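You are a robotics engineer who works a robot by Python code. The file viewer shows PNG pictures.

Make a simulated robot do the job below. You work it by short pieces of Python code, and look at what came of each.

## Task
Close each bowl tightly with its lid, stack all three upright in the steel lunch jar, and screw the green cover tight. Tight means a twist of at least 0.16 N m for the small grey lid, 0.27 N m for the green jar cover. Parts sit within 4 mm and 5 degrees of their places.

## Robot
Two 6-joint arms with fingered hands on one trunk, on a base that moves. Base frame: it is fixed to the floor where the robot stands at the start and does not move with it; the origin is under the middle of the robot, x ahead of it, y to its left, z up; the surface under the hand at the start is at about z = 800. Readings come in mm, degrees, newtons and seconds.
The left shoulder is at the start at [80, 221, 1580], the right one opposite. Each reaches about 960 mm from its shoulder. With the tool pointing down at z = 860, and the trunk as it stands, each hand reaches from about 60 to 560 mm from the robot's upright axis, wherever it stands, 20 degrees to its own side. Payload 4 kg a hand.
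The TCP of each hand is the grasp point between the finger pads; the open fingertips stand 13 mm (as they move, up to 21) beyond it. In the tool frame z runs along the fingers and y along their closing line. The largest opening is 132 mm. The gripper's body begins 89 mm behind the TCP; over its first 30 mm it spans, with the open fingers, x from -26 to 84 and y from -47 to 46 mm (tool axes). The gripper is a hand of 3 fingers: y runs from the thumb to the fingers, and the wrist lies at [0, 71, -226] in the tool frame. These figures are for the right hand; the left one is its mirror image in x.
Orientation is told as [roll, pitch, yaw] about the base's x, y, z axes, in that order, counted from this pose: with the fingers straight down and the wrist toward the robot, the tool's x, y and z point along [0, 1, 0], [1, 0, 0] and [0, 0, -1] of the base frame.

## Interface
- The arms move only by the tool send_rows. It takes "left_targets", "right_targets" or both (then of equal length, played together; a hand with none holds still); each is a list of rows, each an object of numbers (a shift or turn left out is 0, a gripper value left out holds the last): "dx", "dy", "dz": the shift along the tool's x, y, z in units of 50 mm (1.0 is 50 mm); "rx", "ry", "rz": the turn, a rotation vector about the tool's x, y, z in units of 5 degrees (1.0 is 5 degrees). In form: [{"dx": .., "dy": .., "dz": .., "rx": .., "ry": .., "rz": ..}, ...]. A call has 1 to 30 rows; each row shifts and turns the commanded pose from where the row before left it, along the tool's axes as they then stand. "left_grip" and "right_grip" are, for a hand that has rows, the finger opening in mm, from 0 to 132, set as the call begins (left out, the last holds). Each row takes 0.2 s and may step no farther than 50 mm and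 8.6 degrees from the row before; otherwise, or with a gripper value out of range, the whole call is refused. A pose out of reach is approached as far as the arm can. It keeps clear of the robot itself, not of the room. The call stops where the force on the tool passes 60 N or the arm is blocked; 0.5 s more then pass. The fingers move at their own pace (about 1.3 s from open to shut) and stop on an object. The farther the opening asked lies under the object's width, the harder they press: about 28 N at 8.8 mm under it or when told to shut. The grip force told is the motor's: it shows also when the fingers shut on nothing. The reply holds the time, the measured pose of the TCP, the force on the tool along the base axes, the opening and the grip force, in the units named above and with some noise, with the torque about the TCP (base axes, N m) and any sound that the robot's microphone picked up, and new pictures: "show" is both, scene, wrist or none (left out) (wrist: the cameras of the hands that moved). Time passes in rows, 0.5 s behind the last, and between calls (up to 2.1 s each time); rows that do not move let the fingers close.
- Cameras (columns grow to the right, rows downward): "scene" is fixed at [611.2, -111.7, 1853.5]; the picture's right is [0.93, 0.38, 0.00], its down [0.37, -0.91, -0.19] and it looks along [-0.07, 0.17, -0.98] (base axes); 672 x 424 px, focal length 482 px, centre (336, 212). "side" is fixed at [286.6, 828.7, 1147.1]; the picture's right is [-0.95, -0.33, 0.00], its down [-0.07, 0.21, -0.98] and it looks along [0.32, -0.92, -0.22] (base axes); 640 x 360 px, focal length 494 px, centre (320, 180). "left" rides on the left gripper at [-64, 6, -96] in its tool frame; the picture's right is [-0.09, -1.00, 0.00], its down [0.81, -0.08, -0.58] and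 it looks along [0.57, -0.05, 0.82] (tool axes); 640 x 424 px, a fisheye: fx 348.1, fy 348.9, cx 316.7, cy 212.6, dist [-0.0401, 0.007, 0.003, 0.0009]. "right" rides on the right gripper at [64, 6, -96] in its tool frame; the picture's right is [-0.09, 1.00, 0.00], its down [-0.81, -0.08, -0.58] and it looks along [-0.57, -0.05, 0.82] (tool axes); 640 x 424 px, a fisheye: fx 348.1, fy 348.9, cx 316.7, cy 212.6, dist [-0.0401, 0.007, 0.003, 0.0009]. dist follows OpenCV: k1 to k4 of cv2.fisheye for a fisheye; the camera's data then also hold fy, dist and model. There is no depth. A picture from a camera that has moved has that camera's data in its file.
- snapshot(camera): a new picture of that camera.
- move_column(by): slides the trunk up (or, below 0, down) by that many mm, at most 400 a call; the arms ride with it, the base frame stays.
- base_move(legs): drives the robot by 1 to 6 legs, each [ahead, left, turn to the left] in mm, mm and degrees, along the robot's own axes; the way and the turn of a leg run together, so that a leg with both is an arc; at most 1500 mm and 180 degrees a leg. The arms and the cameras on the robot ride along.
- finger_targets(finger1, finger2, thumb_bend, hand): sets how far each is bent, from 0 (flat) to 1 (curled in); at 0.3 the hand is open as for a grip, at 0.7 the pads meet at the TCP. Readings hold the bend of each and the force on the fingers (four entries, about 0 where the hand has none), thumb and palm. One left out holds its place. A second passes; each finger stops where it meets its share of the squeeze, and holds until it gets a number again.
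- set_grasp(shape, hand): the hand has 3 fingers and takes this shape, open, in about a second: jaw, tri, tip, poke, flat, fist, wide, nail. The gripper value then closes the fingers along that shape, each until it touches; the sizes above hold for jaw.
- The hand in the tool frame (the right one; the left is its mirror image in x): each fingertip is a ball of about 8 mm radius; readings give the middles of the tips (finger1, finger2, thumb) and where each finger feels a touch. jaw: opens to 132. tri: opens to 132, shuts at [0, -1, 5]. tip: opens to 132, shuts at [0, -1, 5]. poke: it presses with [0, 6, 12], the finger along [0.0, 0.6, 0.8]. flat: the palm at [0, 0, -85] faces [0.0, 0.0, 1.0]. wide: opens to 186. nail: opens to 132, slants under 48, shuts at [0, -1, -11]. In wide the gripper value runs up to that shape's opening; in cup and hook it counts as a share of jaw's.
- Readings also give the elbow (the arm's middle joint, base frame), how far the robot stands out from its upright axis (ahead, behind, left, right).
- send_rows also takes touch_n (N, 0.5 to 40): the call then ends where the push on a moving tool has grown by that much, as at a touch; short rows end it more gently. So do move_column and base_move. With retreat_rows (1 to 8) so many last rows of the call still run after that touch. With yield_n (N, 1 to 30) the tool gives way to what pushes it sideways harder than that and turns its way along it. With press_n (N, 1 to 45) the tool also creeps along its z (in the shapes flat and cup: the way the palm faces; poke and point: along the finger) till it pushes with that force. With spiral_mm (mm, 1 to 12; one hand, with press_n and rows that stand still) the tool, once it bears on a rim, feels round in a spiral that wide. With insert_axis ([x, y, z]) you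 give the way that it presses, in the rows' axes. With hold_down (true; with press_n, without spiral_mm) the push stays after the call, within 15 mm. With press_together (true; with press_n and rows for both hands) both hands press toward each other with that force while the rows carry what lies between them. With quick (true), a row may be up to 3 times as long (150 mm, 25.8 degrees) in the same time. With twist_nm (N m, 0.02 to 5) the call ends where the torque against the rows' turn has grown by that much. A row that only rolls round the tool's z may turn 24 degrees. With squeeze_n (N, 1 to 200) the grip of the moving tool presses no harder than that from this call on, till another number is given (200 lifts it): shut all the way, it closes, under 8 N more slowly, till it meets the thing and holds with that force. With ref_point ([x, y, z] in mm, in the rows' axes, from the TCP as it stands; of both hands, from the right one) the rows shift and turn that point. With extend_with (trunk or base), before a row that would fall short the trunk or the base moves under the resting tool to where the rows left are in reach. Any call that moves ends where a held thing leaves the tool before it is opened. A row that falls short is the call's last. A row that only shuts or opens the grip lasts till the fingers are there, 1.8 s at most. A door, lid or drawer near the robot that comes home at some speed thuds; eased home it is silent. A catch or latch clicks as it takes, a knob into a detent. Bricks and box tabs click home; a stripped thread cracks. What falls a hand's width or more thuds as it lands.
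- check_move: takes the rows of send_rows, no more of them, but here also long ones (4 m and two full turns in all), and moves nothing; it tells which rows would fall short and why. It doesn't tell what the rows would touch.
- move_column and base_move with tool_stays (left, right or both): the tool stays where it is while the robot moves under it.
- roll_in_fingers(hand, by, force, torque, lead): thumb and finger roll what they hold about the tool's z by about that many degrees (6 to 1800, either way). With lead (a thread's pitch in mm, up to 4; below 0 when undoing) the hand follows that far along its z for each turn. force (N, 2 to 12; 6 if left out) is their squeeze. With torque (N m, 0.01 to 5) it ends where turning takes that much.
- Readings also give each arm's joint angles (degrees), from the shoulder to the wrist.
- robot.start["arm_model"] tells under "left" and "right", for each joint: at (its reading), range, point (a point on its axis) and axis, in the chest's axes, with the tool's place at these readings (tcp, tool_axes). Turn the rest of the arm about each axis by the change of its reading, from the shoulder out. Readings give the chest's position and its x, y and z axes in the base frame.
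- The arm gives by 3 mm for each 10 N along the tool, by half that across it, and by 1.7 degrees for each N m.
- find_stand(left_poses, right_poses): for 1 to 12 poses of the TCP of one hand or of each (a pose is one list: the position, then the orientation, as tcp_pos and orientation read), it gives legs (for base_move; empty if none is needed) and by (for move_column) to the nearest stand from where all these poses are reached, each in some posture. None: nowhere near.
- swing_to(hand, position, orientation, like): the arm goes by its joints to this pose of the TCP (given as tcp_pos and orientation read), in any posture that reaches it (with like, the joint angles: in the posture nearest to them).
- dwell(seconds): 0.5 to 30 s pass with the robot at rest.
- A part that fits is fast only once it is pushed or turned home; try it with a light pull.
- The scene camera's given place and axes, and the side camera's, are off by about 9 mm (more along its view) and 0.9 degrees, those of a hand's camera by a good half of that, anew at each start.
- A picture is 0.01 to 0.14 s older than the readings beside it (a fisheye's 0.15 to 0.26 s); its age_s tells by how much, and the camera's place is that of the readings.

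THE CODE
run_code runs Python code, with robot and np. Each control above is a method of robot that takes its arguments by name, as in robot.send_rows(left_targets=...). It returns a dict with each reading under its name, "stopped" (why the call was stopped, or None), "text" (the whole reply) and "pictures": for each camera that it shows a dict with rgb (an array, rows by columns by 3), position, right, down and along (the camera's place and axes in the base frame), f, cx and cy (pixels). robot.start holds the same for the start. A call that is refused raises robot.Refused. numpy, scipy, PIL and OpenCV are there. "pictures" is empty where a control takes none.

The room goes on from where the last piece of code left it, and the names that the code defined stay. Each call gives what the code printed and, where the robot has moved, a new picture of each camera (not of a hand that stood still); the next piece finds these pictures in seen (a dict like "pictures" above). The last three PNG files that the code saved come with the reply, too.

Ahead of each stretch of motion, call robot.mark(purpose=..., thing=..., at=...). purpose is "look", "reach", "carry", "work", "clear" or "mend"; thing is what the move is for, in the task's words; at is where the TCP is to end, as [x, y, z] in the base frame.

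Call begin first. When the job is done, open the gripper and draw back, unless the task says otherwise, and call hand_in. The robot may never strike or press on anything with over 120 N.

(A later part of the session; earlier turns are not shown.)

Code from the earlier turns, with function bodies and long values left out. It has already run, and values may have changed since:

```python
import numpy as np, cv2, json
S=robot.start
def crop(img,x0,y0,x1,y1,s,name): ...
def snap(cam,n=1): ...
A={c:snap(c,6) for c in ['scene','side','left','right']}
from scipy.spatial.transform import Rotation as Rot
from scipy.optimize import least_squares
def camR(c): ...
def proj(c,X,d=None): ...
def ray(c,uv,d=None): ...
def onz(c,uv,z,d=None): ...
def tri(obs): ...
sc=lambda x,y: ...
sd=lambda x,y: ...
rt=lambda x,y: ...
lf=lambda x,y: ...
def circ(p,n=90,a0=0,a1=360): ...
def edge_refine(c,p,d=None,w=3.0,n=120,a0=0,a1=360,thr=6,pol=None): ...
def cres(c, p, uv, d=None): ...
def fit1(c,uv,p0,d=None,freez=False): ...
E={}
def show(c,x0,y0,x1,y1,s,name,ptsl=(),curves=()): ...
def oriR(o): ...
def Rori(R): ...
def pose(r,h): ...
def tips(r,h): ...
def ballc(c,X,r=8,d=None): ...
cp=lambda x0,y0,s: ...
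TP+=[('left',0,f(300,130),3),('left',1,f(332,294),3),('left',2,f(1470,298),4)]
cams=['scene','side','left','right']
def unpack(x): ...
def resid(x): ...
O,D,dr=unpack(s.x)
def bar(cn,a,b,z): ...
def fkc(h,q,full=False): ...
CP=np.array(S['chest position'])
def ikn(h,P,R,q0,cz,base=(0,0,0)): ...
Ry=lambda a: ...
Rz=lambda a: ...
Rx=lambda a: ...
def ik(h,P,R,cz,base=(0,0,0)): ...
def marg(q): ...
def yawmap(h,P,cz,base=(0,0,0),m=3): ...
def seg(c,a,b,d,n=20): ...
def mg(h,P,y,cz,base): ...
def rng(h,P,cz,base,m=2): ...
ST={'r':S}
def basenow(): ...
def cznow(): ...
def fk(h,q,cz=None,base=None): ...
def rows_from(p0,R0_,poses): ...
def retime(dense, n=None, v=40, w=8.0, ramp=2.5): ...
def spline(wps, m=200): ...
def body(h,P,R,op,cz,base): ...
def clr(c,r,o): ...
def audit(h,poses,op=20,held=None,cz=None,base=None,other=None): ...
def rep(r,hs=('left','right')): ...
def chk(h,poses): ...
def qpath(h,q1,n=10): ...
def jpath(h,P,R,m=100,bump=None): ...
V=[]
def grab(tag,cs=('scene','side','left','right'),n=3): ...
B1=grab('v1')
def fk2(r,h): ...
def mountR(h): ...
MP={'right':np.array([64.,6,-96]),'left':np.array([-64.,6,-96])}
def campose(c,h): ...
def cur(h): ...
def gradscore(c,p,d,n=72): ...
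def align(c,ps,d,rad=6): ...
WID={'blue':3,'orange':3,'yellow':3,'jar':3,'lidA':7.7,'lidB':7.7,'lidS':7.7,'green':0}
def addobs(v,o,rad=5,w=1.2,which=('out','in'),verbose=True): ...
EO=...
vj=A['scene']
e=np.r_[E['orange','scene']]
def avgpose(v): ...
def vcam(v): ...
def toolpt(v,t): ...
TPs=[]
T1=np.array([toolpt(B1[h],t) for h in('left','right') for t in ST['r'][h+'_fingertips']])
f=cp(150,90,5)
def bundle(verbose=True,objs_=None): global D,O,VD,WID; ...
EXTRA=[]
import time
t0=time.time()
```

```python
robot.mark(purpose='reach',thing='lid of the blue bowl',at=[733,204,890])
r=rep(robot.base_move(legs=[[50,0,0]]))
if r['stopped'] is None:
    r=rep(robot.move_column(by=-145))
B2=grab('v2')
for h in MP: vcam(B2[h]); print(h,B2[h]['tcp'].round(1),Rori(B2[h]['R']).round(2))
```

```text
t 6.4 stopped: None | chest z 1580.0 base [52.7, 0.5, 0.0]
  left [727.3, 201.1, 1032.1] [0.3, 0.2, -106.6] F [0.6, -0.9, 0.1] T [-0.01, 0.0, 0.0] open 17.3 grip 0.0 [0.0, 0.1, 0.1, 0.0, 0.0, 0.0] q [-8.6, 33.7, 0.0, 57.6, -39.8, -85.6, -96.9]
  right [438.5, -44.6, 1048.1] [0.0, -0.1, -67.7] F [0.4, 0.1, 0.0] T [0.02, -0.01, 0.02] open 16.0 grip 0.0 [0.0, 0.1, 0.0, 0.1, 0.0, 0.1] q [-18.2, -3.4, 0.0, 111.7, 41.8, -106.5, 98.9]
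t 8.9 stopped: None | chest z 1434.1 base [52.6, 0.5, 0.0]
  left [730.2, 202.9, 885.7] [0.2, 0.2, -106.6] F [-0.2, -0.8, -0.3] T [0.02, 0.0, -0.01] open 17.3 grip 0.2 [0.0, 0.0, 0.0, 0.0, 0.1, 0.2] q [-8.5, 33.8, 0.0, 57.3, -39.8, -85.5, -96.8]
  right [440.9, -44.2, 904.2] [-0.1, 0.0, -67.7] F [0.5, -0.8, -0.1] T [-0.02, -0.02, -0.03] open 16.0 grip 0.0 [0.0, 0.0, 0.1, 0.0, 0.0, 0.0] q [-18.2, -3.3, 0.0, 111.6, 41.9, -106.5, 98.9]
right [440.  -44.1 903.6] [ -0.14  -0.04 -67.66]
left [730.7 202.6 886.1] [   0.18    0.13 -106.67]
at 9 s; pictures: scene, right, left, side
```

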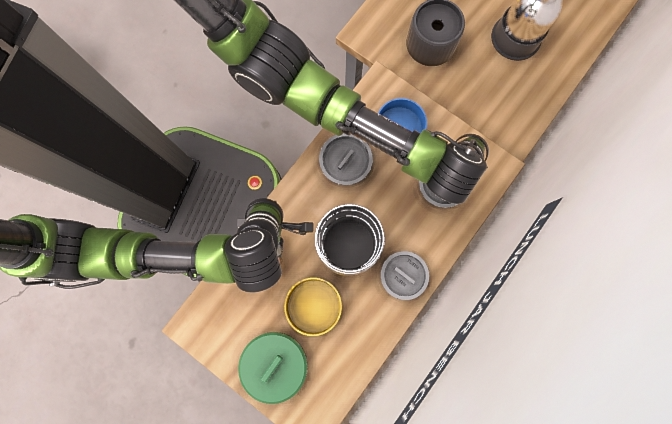

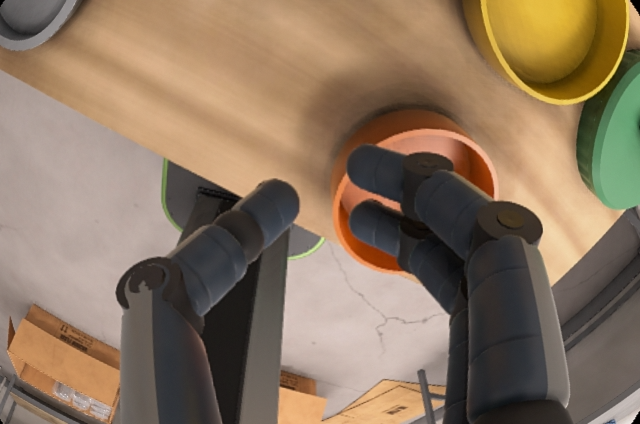

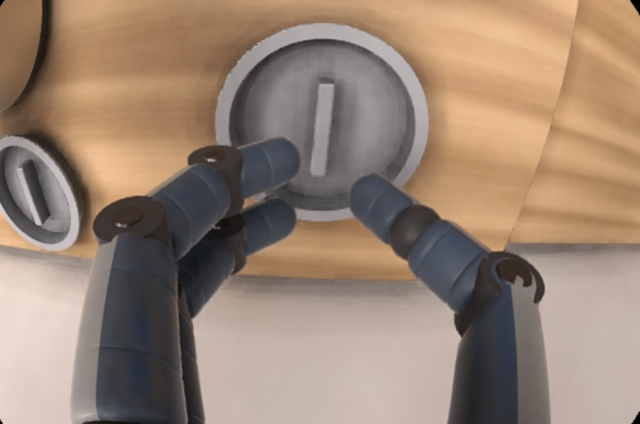

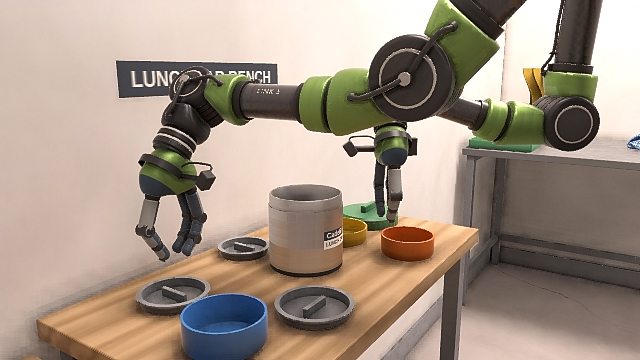

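```python
print(ST['r']['chest position'],ST['r']['chest axes'])
def basenow():
    c=ST['r']['chest position']; a=ST['r']['chest axes'][0]; return (c[0]-CP[0],c[1]-CP[1],np.degrees(np.arctan2(a[1],a[0])))
from scipy.sparse import lil_matrix
def bundle(verbose=True):
    ob=sorted({o for v,o,k,e in EO}); hv=[v for v in V if v['cam'] in MP and any(x[0] is v for x in EO)]
    ix={id(v):i for i,v in enumerate(hv)}; nO=5*len(ob); nV=nO+24; nR=nV+6*len(hv)
    x=np.r_[np.concatenate([np.r_[O[o],WID[o]] for o in ob]),np.concatenate([D[c] for c in cams]),np.concatenate([v.get('vd',np.zeros(6)) for v in hv]),np.zeros(len(EO))]
    blocks=[]; oi=lambda o:list(range(5*ob.index(o),5*ob.index(o)+5)); ci=lambda c:list(range(nO+6*cams.index(c),nO+6*cams.index(c)+6))
    for j,(v,o,k,e) in enumerate(EO):
        idx=oi(o)+ci(v['cam'])+[nR+j]+(list(range(nV+6*ix[id(v)],nV+6*ix[id(v)]+6)) if id(v) in ix else [])
        mmpp=np.linalg.norm(v['position']-O[o][:3])/v['f']
        def fn(y,v=v,k=k,e=e[::4],mmpp=mmpp):
            p=y[:4].copy(); p[3]+=y[11]-(y[4] if k=='in' else 0); d=y[5:11]+(y[12:] if len(y)>12 else 0)
            return np.r_[cres(v,p,e,d)/(1.2 if k=='sil' else .6),y[11]/(1.5 if k=='sil' else .2*mmpp)]
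        blocks.append((idx,fn))
    for v,X,uv,s_,own in TPs: blocks.append((ci(v['cam']),lambda y,v=v,X=X,uv=uv,s_=s_:(proj(v,X,y)[0]-uv)/s_/1.5))
    for c in cams: blocks.append((ci(c),lambda y,c=c:y/np.array([5,5,8,.6,.6,.6])/(1 if c not in MP else .55)))
    for i in range(len(hv)): blocks.append((list(range(nV+6*i,nV+6*i+6)),lambda y:y/np.array([.8,.8,.8,.1,.1,.1])))
    for o in ob: blocks.append(([oi(o)[4]],lambda y,o=o:(y-WID[o])))
    blocks.append(([oi(o)[2] for o in('lidA','lidB','lidS')],lambda y:np.array([(y[0]-y[1])/.3,(y[0]-y[2])/1.5])))
    for it in range(6):
        H=np.zeros((len(x),len(x))); g=np.zeros(len(x)); cost=0
        for idx,fn in blocks:
            y=x[idx]; r0=fn(y); J=np.stack([(fn(y+1e-3*np.eye(len(y))[i])-r0)/1e-3 for i in range(len(y))],1)
            w=1/np.sqrt(1+r0**2); H[np.ix_(idx,idx)]+=J.T@(J*w[:,None]); g[idx]+=J.T@(w*r0); cost+=(np.sqrt(1+r0**2)-1).sum()
        dx=-np.linalg.solve(H,g); x+=dx
        if np.abs(dx).max()<0.03: break
    sg=np.sqrt(np.diag(np.linalg.inv(H)))
    for i,o in enumerate(ob):
        O[o]=x[5*i:5*i+4].copy()
        if verbose: print(o,x[5*i:5*i+5].round(1),sg[5*i:5*i+3].round(1))
    for c in cams:
        D[c]=x[ci(c)].copy()
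        if verbose: print(c,D[c].round(2))
    for i,v in enumerate(hv):
        v['vd']=x[nV+6*i:nV+6*i+6].copy()
        if verbose: print(v['tag'],v['cam'],'shift',(v['vd'][:3]@camR(v)).round(1),v['vd'][3:].round(2))
    print('cost',round(cost,1))
WID.update(blue=3.4,orange=3.4,yellow=3.4,jar=2.6)
for o in['lidB','lidS']: addobs(B2['left'],o,rad=4,w=1.6)
for o in['orange','yellow','lidA']: addobs(B2['right'],o,rad=4,w=1.6)
t0=time.time(); bundle(); print(time.time()-t0)
show(B2['left'],190,0,460,240,5,'a.png',[e for v,o,k,e in EO if v is B2['left']])
show(B2['right'],0,0,640,300,2,'b.png',[e for v,o,k,e in EO if v is B2['right']])
```

```text
[53.4, 0.1, 1434.1] [[1.0, 0.0, -0.0024], [0.0, 1.0, 0.0], [0.0024, 0.0, 1.0]]
v2 left lidB  out:84 [734.2 203.8 816.4  56.1] in:90 [734.2 203.9 816.4  48.6]
v2 left lidS  out:83 [723.5 -19.5 817.1  51.7] in:90 [723.6 -19.7 817.1  44.2]
v2 right orange  out:73 [ 413.  -114.4  840.1   52.1] in:72 [ 412.9 -114.4  840.1   48.8]
v2 right yellow  out:56 [ 564.2 -152.7  832.    60.6] in:63 [ 564.3 -152.6  832.    57.2]
v2 right lidA  out:20 [508.7 175.  816.5  59.6] in:26 [508.9 175.7 816.5  52.3]
blue [595.8 290.2 843.8  56.2   3.5] [0.6 0.6 0.8]
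green [ 532.8 -299.   828.6   66.     0. ] [1.  1.3 1.4]
jar [585.8  -3.7 938.8  65.3   2.4] [0.5 0.8 0.7]
lidA [509.3 174.5 816.8  59.9   7.7] [0.6 0.6 0.9]
lidB [733.  203.7 816.8  56.1   7.6] [0.5 0.5 0.8]
lidS [722.2 -20.2 817.2  52.    7.7] [0.5 0.6 0.9]
orange [ 414.  -115.2  840.3   51.9    3.3] [0.8 0.9 1. ]
yellow [ 564.3 -153.   832.3   60.     3.5] [0.7 0.8 1.1]
scene [-0.46 -3.54 -7.51 -0.92 -0.44  0.52]
side [-2.65 -7.11  7.64  0.33  1.1   0.26]
left [-1.62  2.09  0.01  0.43  0.04  0.54]
right [-3.73  0.26 -3.8   0.31  0.55  0.22]
v0 left shift [ 0.   0.2 -0.1] [-0.01 -0.01  0.01]
v0 right shift [-0.3 -0.3 -0.4] [0.01 0.02 0.03]
v1 left shift [ 0.6  1.  -0.1] [0.04 0.08 0.06]
v1 right shift [0.6 0.2 0.3] [0.04 0.02 0.05]
v2 left shift [-0.9  0.1  0. ] [ 0.01 -0.03 -0.04]
v2 right shift [ 0.5 -1.2 -0.3] [-0.    0.01 -0.06]
cost 67.0
5.594259977340698
at 9 s; pictures: a.png, b.png
```

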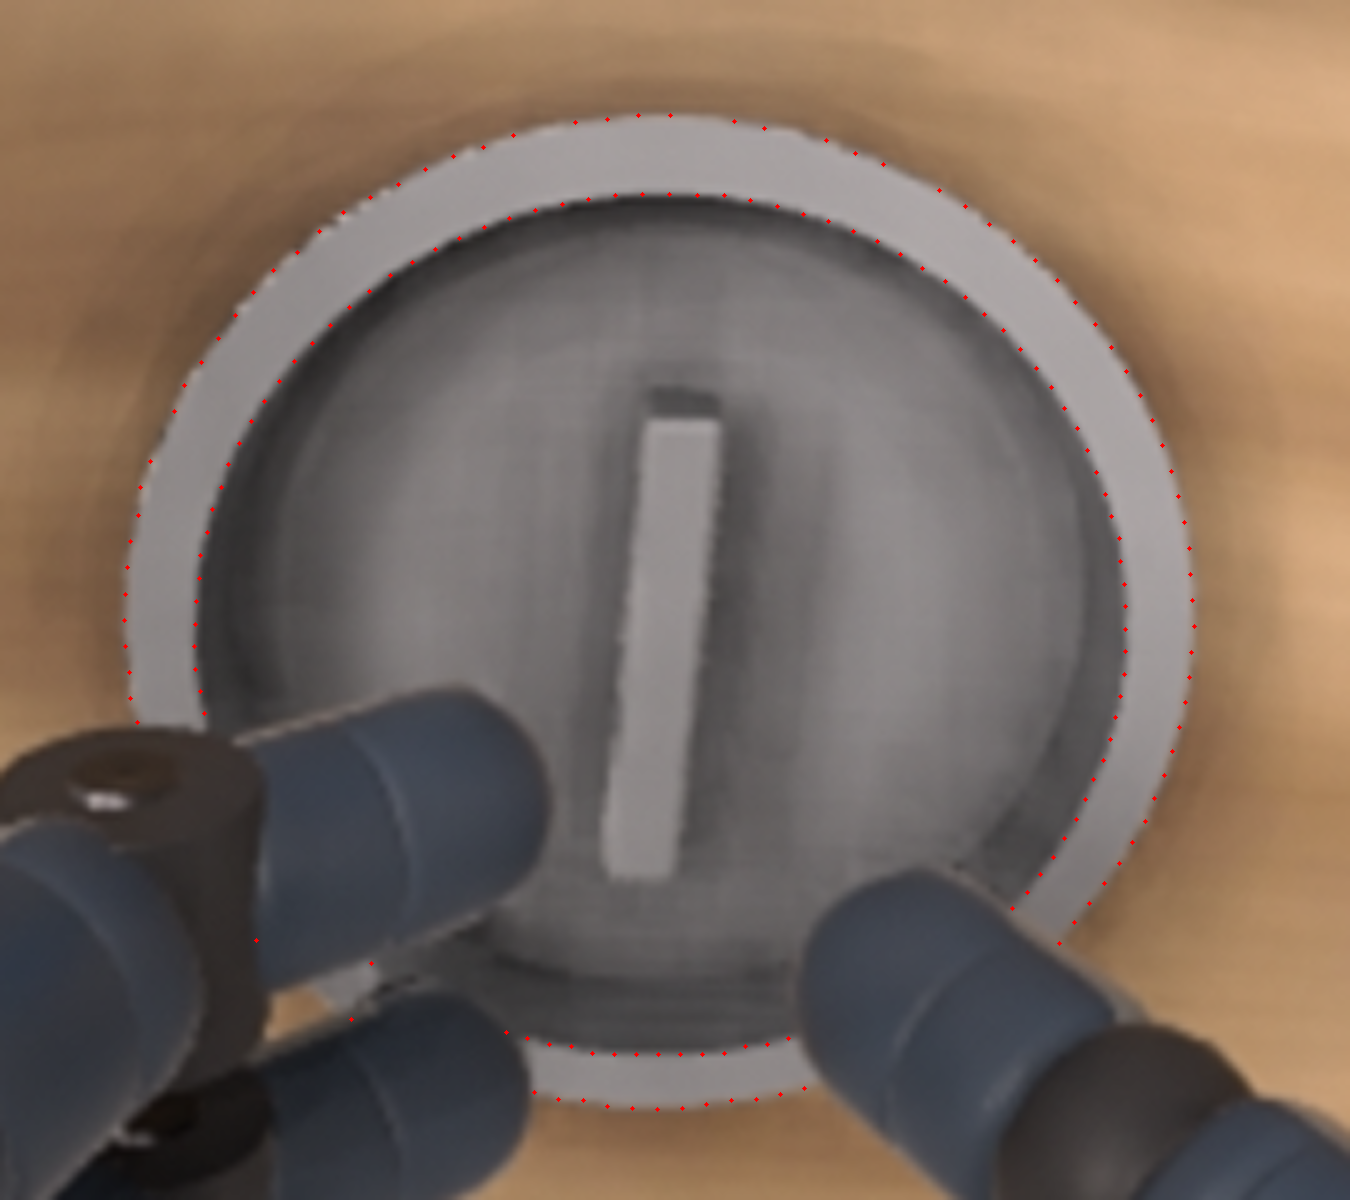

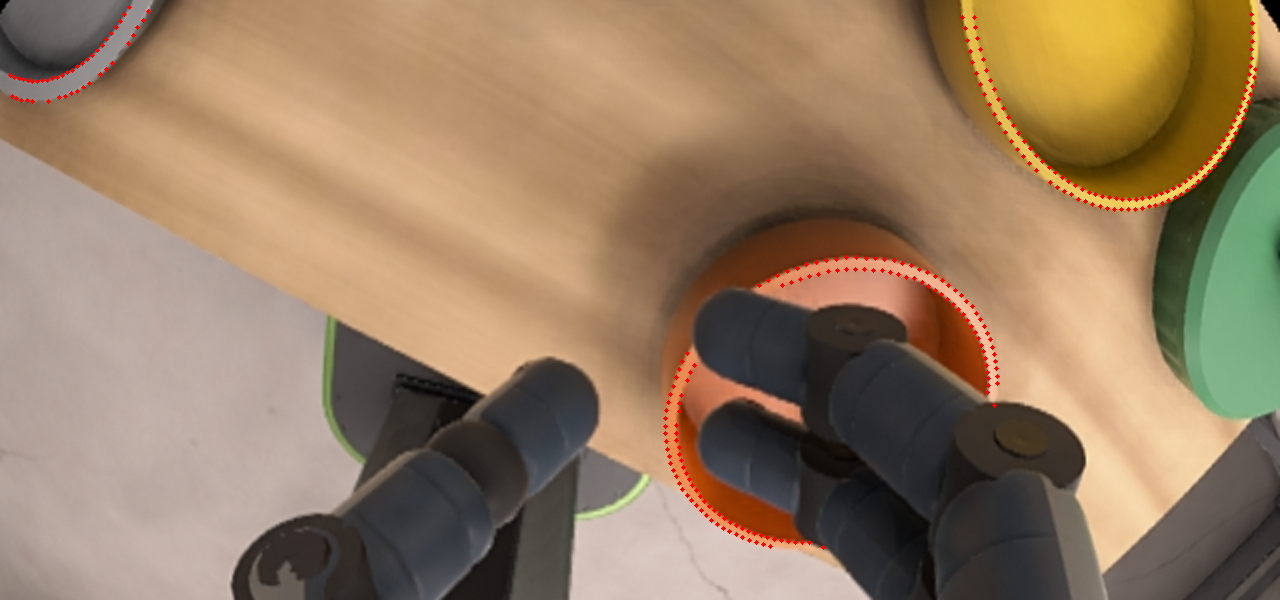

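```python
def dv(v): return D[v['cam']]+v.get('vd',0)
def barv(v,a,b,z):
    X=onz(v,[a,b],z,dv(v)); d=X[1]-X[0]; return X.mean(0).round(1),round(float(np.linalg.norm(d)),1),round(float(np.degrees(np.arctan2(d[1],d[0]))),1)
f=cp(190,0,5); print(barv(B2['left'],f(682,420),f(640,878),816.8))
# floor depth from the far floor edge of the recess
for z in(802,803,804,805): print(z,np.linalg.norm(onz(B2['left'],[f(640,980),f(1083,560)],z,dv(B2['left']))[:,:2]-O['lidB'][:2],axis=1).round(1))
# commanded pose estimate: best knowledge of where the tool is
CMD={}
for h in MP: v=B2[h]; CMD[h]=(v['tcp']+v['vd'][:3]@camR(v),v['R'])
print(CMD['left'][0],CMD['right'][0])
def go(h,poses,grip=None,check=True,**kw):
    rows=rows_from(*CMD[h],poses)
    if check:
        t=robot.check_move(**{h+'_targets':rows})['text']
        if not t.startswith('every'): print(t); raise RuntimeError('short')
    if grip is not None: kw[h+'_grip']=grip
    r=robot.send_rows(**{h+'_targets':rows},**kw); rep(r,(h,))
    CMD[h]=poses[-1]
    return r
def here(h):
    p1,R1=cur(h); p2,R2=pose(ST['r'],h); return (p1+p2)/2,Rot.from_matrix(np.array([R1,R2])).mean().as_matrix()
def wp(h):
    p,R=CMD[h]; return [*p,*Rori(R)]
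def line(h,P,ori,**k): return retime(spline([wp(h),[*P,*ori]]),**k)
yB=-107.0
robot.mark(purpose='reach',thing='lid of the blue bowl',at=[733,204,818])
Pg=np.array([*O['lidB'][:2],836])+oriR([0,0,yB])@[0,0.6,0]
r=go('left',line('left',Pg,[0,0,yB],v=25))
B3=grab('v3',('left','side')); v=vcam(B3['left']); print(Pg,v['tcp'],Rori(v['R']))
addobs(v,'lidB',rad=3,w=2)
show(v,130,0,510,300,3,'a.png',[e for vv,o,k,e in EO if vv is v])
```

```text
(array([732.7, 203.5, 816.8]), 51.1, -16.2)
802 [47.6 47.6]
803 [47.  47.4]
804 [46.3 47.2]
805 [45.7 46.9]
[729.88985045 202.62056411 886.14034284] [440.43689898 -45.37510682 903.28349696]
t 10.8 stopped: None | chest z 1434.1 base [52.6, 0.5, 0.0]
  left [734.1, 203.8, 836.5] [-0.1, 0.1, -107.2] F [0.4, -0.2, 0.3] T [0.0, -0.02, 0.03] open 17.3 grip 0.1 [0.0, 0.0, 0.0, 0.1, 0.0, 0.0] q [-8.4, 37.0, 0.0, 43.3, -40.8, -76.9, -90.4]
  extra {"left joints allow a turn about the tool's z of": [70.0, -20.0]}
[732.80510831 203.14551267 836.        ] [734.28976599 203.48281671 836.94424744] [  -0.1443061     0.04331994 -107.25162912]
v3 left lidB  out:71 [735.9 204.  816.8  56.8] in:64 [736.1 204.1 816.8  49.3]
at 11 s; pictures: scene, left, side, a.png
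```

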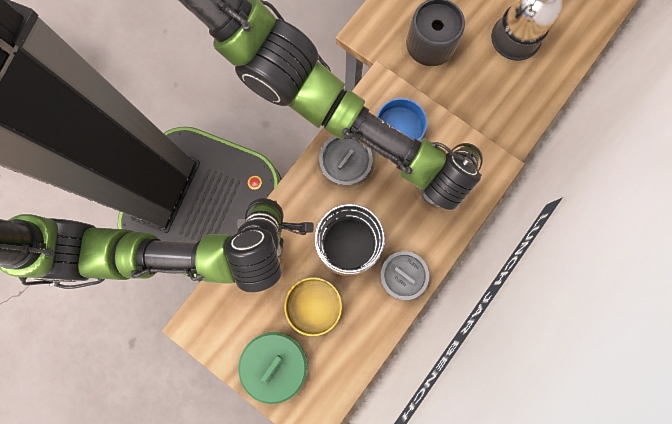

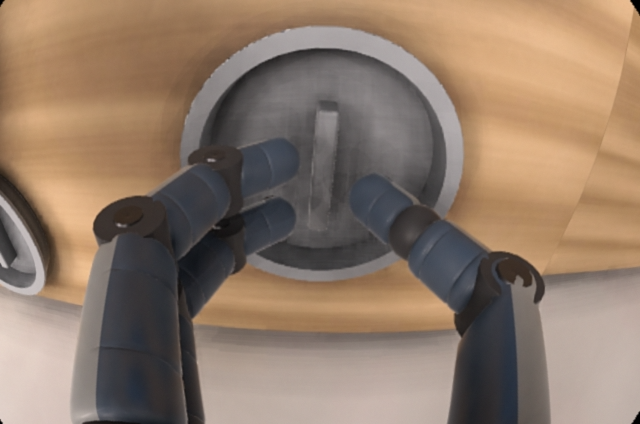

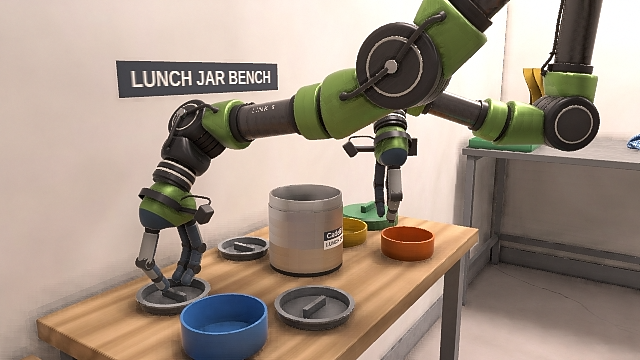

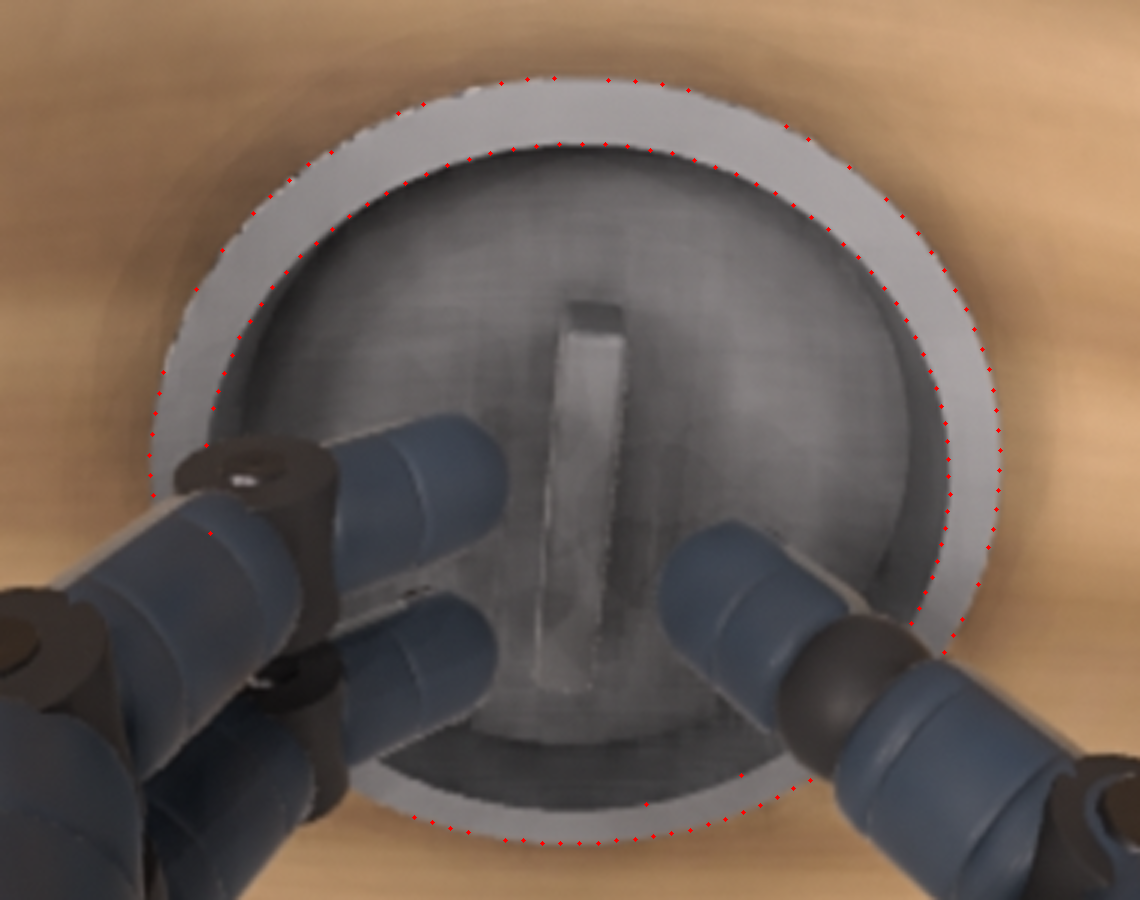

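```python
def toolcam(v):
    h=v['cam']; M=mountR(h); q=dict(v); q.update(position=MP[h],right=M[0],down=M[1],along=M[2]); return q
def fit_tool(v,R,wid,c0,tilt=True,w=2.0,it=3,name=None):
    # circle pair in the tool frame; returns centre, tilt about tool x,y (deg)
    q=toolcam(v); d=D[v['cam']]; x=np.r_[c0,0,0].astype(float)
    def cam(x):
        Q=Rot.from_rotvec([x[3],x[4],0],degrees=True).as_matrix(); c=dict(q)
        c.update(position=Q.T@(q['position']-x[:3]),right=Q.T@q['right'],down=Q.T@q['down'],along=Q.T@q['along']); return c
    rs=[R]+([R-wid] if wid else [])
    sh=align(cam(x),[np.array([0,0,0,r]) for r in rs],d,3); x[:2]+=sh[:2]
    for k in range(it):
        es=[edge_refine(cam(x),np.array([0,0,0,r]),d,w=w*(2 if k==0 else 1),n=180,thr=8) for r in rs]
        fn=lambda y:np.r_[np.concatenate([cres(cam(y),np.array([0,0,0,r]),e,d) for r,e in zip(rs,es)]),y[3:]/(20 if tilt else .01)]
        s=least_squares(fn,x,loss='cauchy',f_scale=0.4); x=s.x
    good=(np.abs(s.fun)<0.7).sum()
    if name: show(v,0,0,640,424,2,name,curves=[proj(cam(x),circ([0,0,0,r]),d) for r in rs])
    return x.round(2),int(good),len(s.fun)
print(fit_tool(B3['left'],56.1,7.6,[0,0,19]),fit_tool(B3['left'],56.1,7.6,[0,0,19],tilt=False))
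print(fit_tool(B2['left'],56.1,7.6,[3,-1,69]),fit_tool(B2['left'],56.1,7.6,[3,-1,69],tilt=False))
```

```text
(array([ 0.65, -0.89, 18.49, -0.11, -0.04]), 258, 278) (array([ 0.65, -0.88, 18.54, -0.  , -0.  ]), 257, 279)
(array([ 2.43, -1.91, 69.28, -0.22, -0.14]), 269, 282) (array([ 2.43, -1.87, 69.37, -0.  , -0.  ]), 266, 281)
at 11 s; pictures: none, as the robot has not moved
```

```python
def raw(h,rows,**kw):
    if 'grip' in kw: kw[h+'_grip']=kw.pop('grip')
    r=robot.send_rows(**{h+'_targets':rows},**kw); rep(r,(h,)); return r
r=raw('left',[dict(dx=0.5/50,dz=5/50)]+[dict(dz=5/50)]+[dict(dz=3/50)]+[dict(dz=1.5/50)]*7,touch_n=2.5)
print(r['left_fingertips'],here('left')[0])
v=grab('v4',('left',))['left']; print(fit_tool(v,56.1,7.6,[0,0,1],name='a.png'))
```

```text
t 13.3 stopped: stopped in row 10 (left hand): the force on the tool changed by as much as was asked; the commanded pose now lies on the row's line, as far along as the tool got | chest z 1434.0 base [52.6, 0.5, 0.0]
  left [735.4, 202.5, 816.8] [-0.1, 0.2, -107.2] F [0.2, -0.7, 0.4] T [0.01, -0.01, -0.03] open 17.4 grip 0.0 [0.1, 0.0, 0.0, 0.1, 1.1, 0.0] q [-8.4, 39.5, 0.0, 35.3, -41.8, -72.8, -86.6]
  extra {'left_touch': [None, None, [1.2, -18.5, 15.0]], "left joints allow a turn about the tool's z of": [70.0, -10.0], 'stopped in row 10 (left hand)': "the force on the tool changed by as much as was asked; the commanded pose now lies on the row's line, as far along as the tool got"}
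[[-12.4, 15.5, 5.1], [10.9, 15.7, 5.0], [0.1, -17.3, 3.6]] [735.22585145 202.55297408 817.28026333]
(array([-1.65, -0.69, -1.26, -0.25, -0.12]), 260, 286)
at 13 s; pictures: scene, left, side, a.png
```

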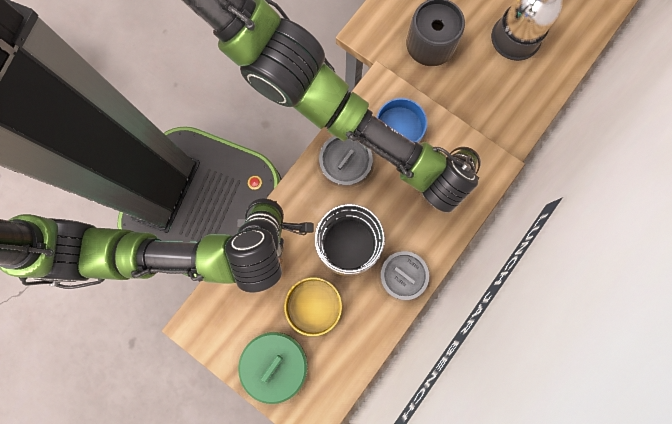

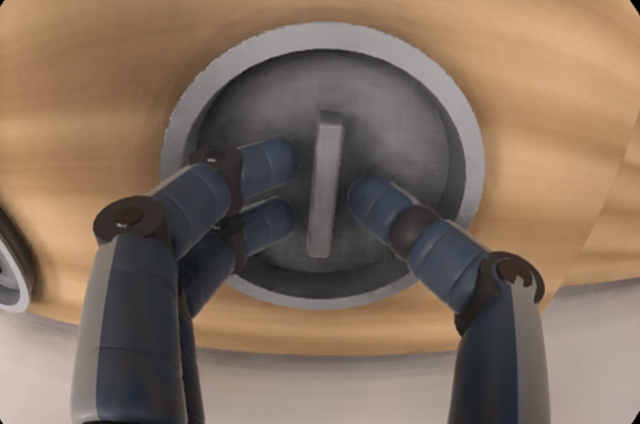

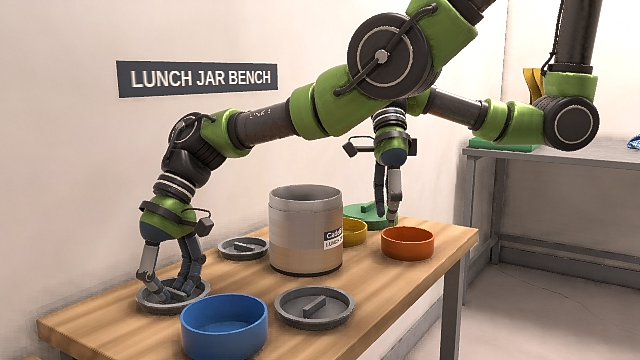

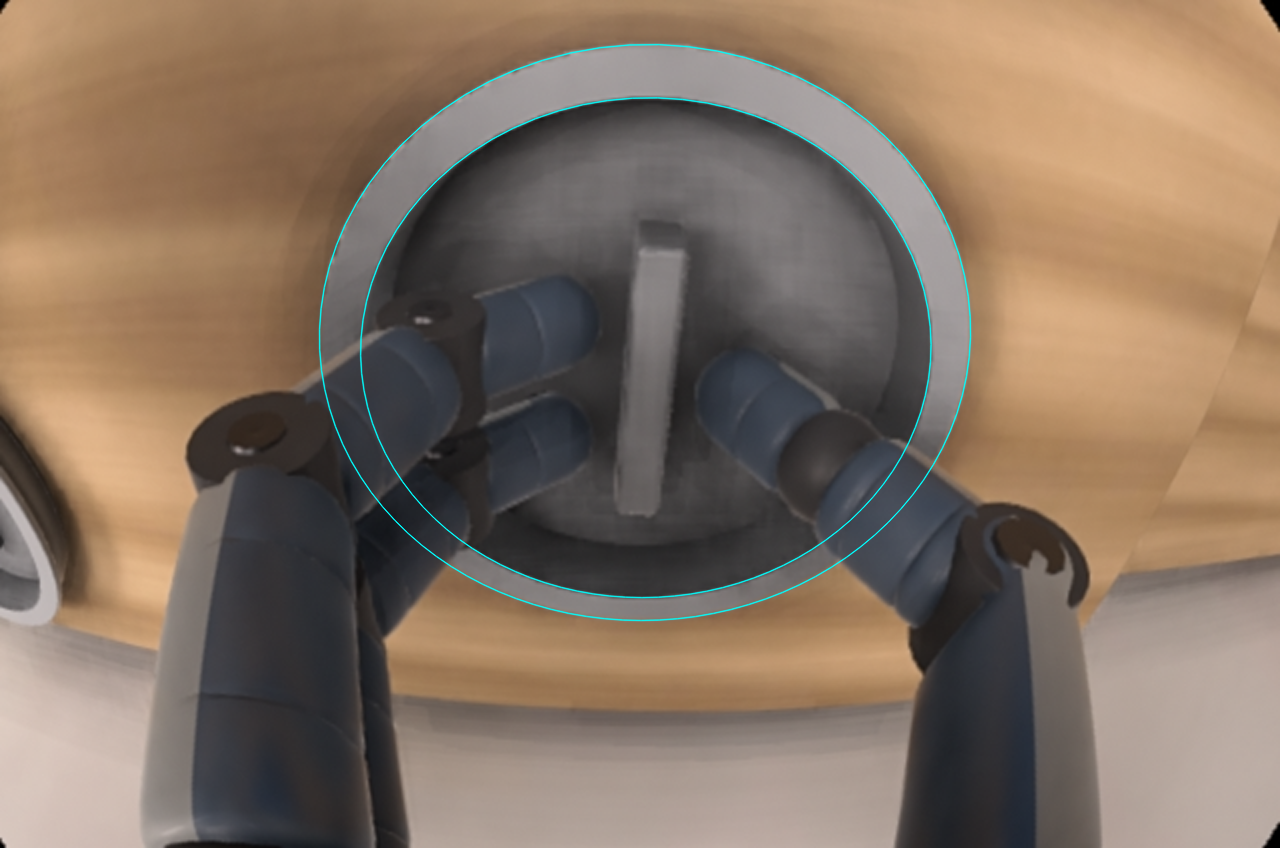

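```python
r=raw('left',[dict(dz=0.0)]*2,grip=0)
print(r['left_fingertips'],here('left')[0])
v=grab('v5',('left',))['left']; print(fit_tool(v,56.1,7.6,[-1.6,0,-1]))
```

```text
t 14.8 stopped: None | chest z 1434.1 base [52.6, 0.5, 0.0]
  left [734.2, 202.3, 816.6] [-0.1, 0.1, -107.2] F [0.4, -0.3, 0.4] T [-0.03, 0.0, -0.01] open 5.3 grip 28.3 [13.9, 13.7, 0.0, 0.1, 28.4, 0.0] q [-8.5, 39.4, 0.0, 35.5, -41.7, -72.9, -86.7]
  extra {'left_mean force': [0.04, 0.19, 0.88], 'left_touch': [[-10.8, 4.0, 4.9], [11.5, 4.0, 5.0], [-0.1, -3.6, 3.6]], 'right_mean force': [-0.33, -0.2, 0.01], "left joints allow a turn about the tool's z of": [70.0, -10.0]}
[[-11.2, 8.9, 5.9], [12.1, 8.8, 5.6], [-0.6, -9.1, 3.2]] [734.56527326 201.23145259 817.0021796 ]
(array([-1.47, -0.31, -2.14,  0.53, -0.1 ]), 256, 285)
at 15 s; pictures: scene, left, side
```

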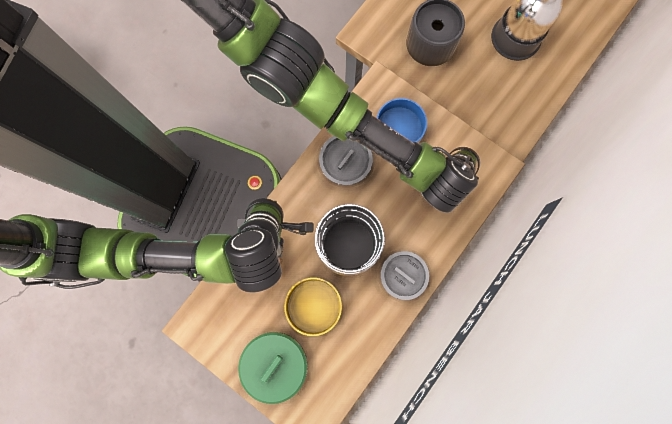

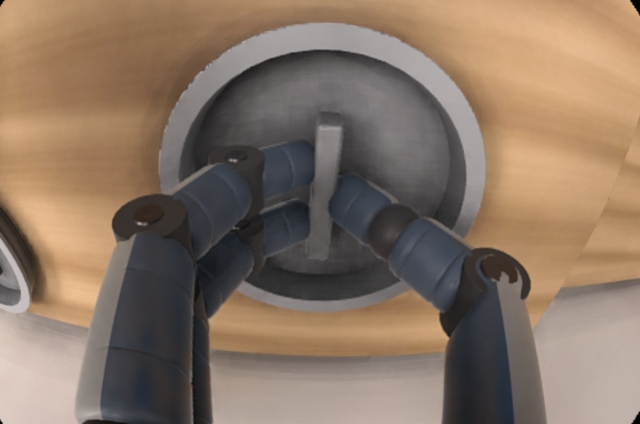

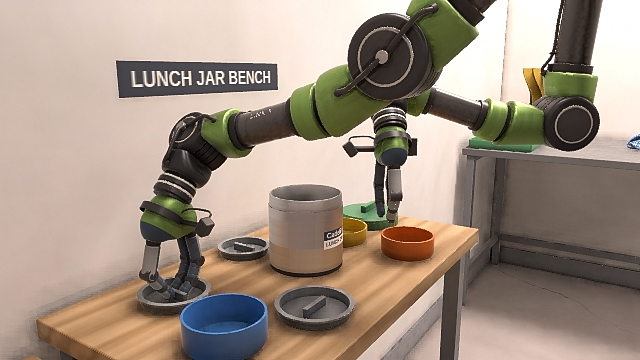

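```python
CMD['left']=(np.array([734.6,202.0,817.0]),oriR([-0.1,0.1,-107.2]))
Rt_=oriR([0,0,-107.2]); Pt=np.array([*O['blue'][:2],871])-Rt_@[-1.5,-0.3,0]
ps=retime(spline([wp('left'),[730,205,850,0,0,-107.2],[690,230,882,0,0,-107.2],[620,275,884,0,0,-107.2],[*Pt,0,0,-107.2]]),v=28,ramp=3.5)
audit('left',ps,10,held=(56,17))
robot.mark(purpose='carry',thing='lid of the blue bowl',at=[float(Pt[0]),float(Pt[1]),847])
r=go('left',ps)
B6=grab('v6',('left','side','scene')); v=vcam(B6['left']); print(Pt,v['tcp'],Rori(v['R']))
LB=fit_tool(v,56.1,7.6,[-1.6,0,-2]); print(LB)
lc=v['tcp']+v['R']@LB[0][:3]
show(B6['side'],160,260,290,360,10,'a.png',curves=[proj(B6['side'],circ(O['blue']),D['side']),proj(B6['side'],circ([*lc,56.1]),D['side'])])
show(v,130,0,510,130,4,'b.png',curves=[proj(v,circ(O['blue']),D['left'])])
```

```text
left 10 rows; margins [20, 27, 33, 29, 27, 26, 26, 26, 27, 27] {'wall': (81, 'wrist', 0), 'table': (10, 'tip', 0), 'jar': (106, 'wrist', 0), 'arm': (141, 'fore/body', 1), 'held-jar': (131, 'held', 2)}
t 17.2 stopped: None | chest z 1434.5 base [52.6, 0.5, 0.0]
  left [597.0, 289.9, 871.7] [-0.1, 0.1, -107.2] F [0.5, 0.3, -0.8] T [0.01, 0.0, -0.01] open 5.3 grip 28.1 [13.4, 13.2, 0.0, 0.0, 28.9, 0.1] q [0.1, 9.7, 0.0, 90.9, -37.9, -87.2, -110.0]
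  extra {'left_touch': [[-12.2, 4.2, 4.2], [10.8, 3.6, 3.6], [0.0, -4.0, 4.1]], "left joints allow a turn about the tool's z of": [50.0, -50.0]}
[597.12826325 289.46850511 871.        ] [597.26637341 289.94887456 871.25737049] [  -0.04154773    0.03029759 -107.17134756]
(array([-1.4 , -0.19, -2.04,  1.54, -0.14]), 252, 281)
at 17 s; pictures: scene, left, side, a.png, b.png
```

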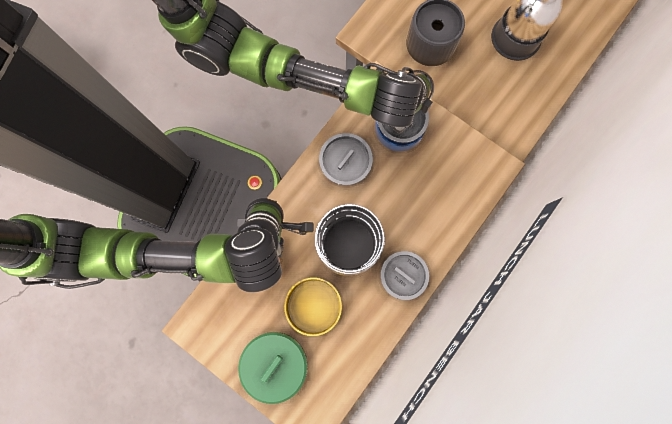

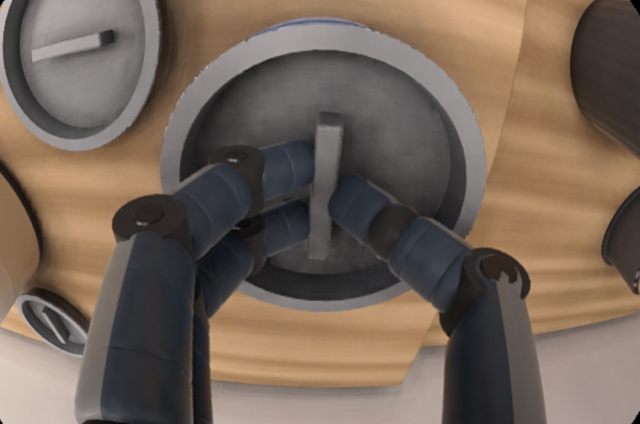

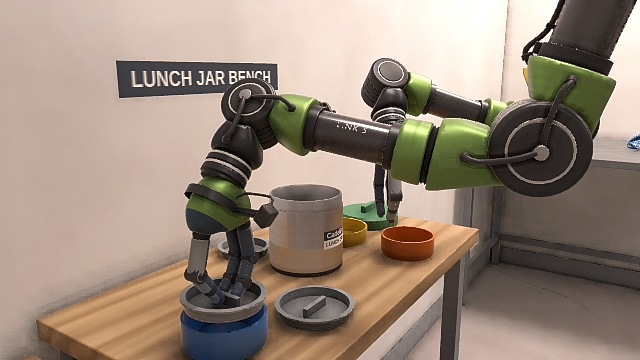

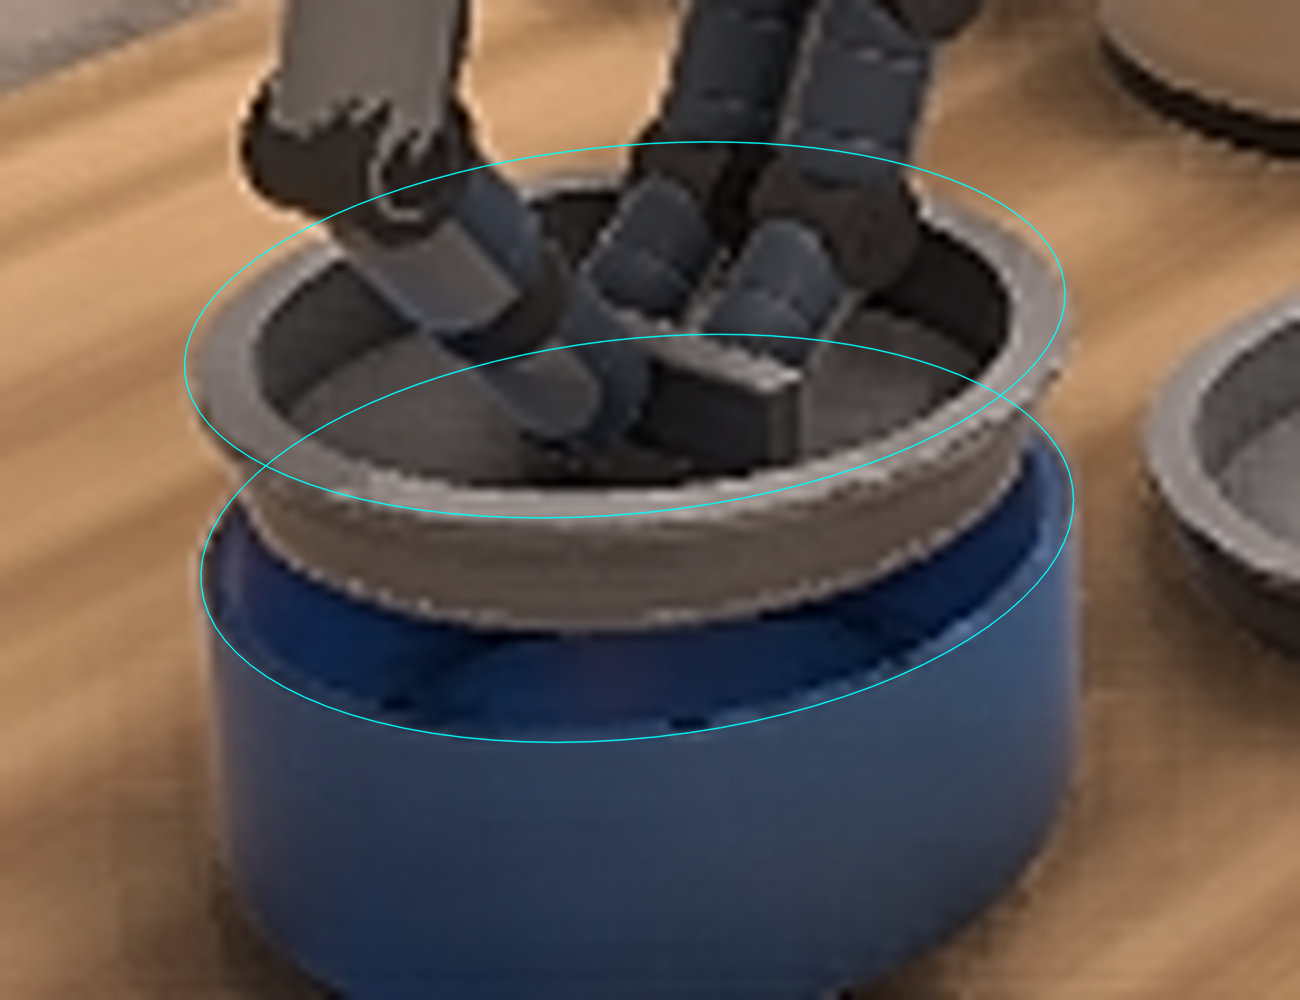

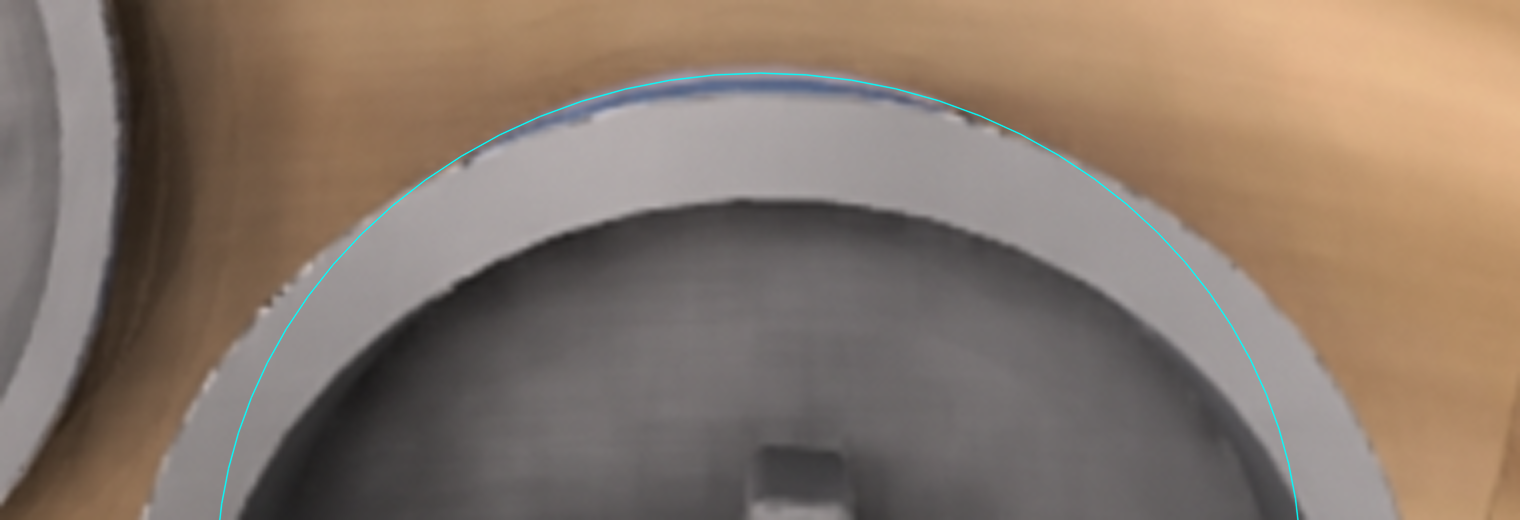

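```python
robot.mark(purpose='carry',thing='lid of the blue bowl',at=[597,290,847])
r=raw('left',[dict(dz=4/50,rx=-0.16,dy=0.0)]*2+[dict(dz=3/50)]*2+[dict(dz=2/50)]*7,touch_n=6)
print(r['left_fingertips'],here('left')[0])
B7=grab('v7',('left','side')); v=B7['left']; print(fit_tool(v,56.1,7.6,[-1.6,0,-2]))
show(B7['side'],160,260,290,360,10,'a.png',curves=[proj(B7['side'],circ(O['blue']),D['side'])])
```

```text
t 20.2 stopped: stopped in row 11 (left hand): the force on the tool changed by as much as was asked; the commanded pose now lies on the row's line, as far along as the tool got | chest z 1434.4 base [52.6, 0.5, 0.0]
  left [596.5, 288.4, 845.8] [0.0, -1.7, -107.2] F [1.0, 0.0, 0.7] T [0.01, 0.02, 0.0] open 5.2 grip 27.9 [13.2, 13.1, 0.0, 0.0, 29.1, 0.0] q [0.8, 9.8, 0.0, 87.2, -36.3, -84.5, -108.5]
  extra {'left_touch': [[-11.2, 4.3, 5.4], [11.4, 4.5, 4.1], [-0.1, -4.5, 4.0]], "left joints allow a turn about the tool's z of": [50.0, -50.0], 'stopped in row 11 (left hand)': "the force on the tool changed by as much as was asked; the commanded pose now lies on the row's line, as far along as the tool got"}
[[-11.2, 8.9, 5.9], [12.1, 8.8, 5.6], [-0.6, -9.1, 3.2]] [596.85353646 288.21597128 846.80697495]
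(array([-1.39, -0.22, -2.01,  1.47, -0.21]), 249, 276)
at 20 s; pictures: scene, left, side, a.png
```

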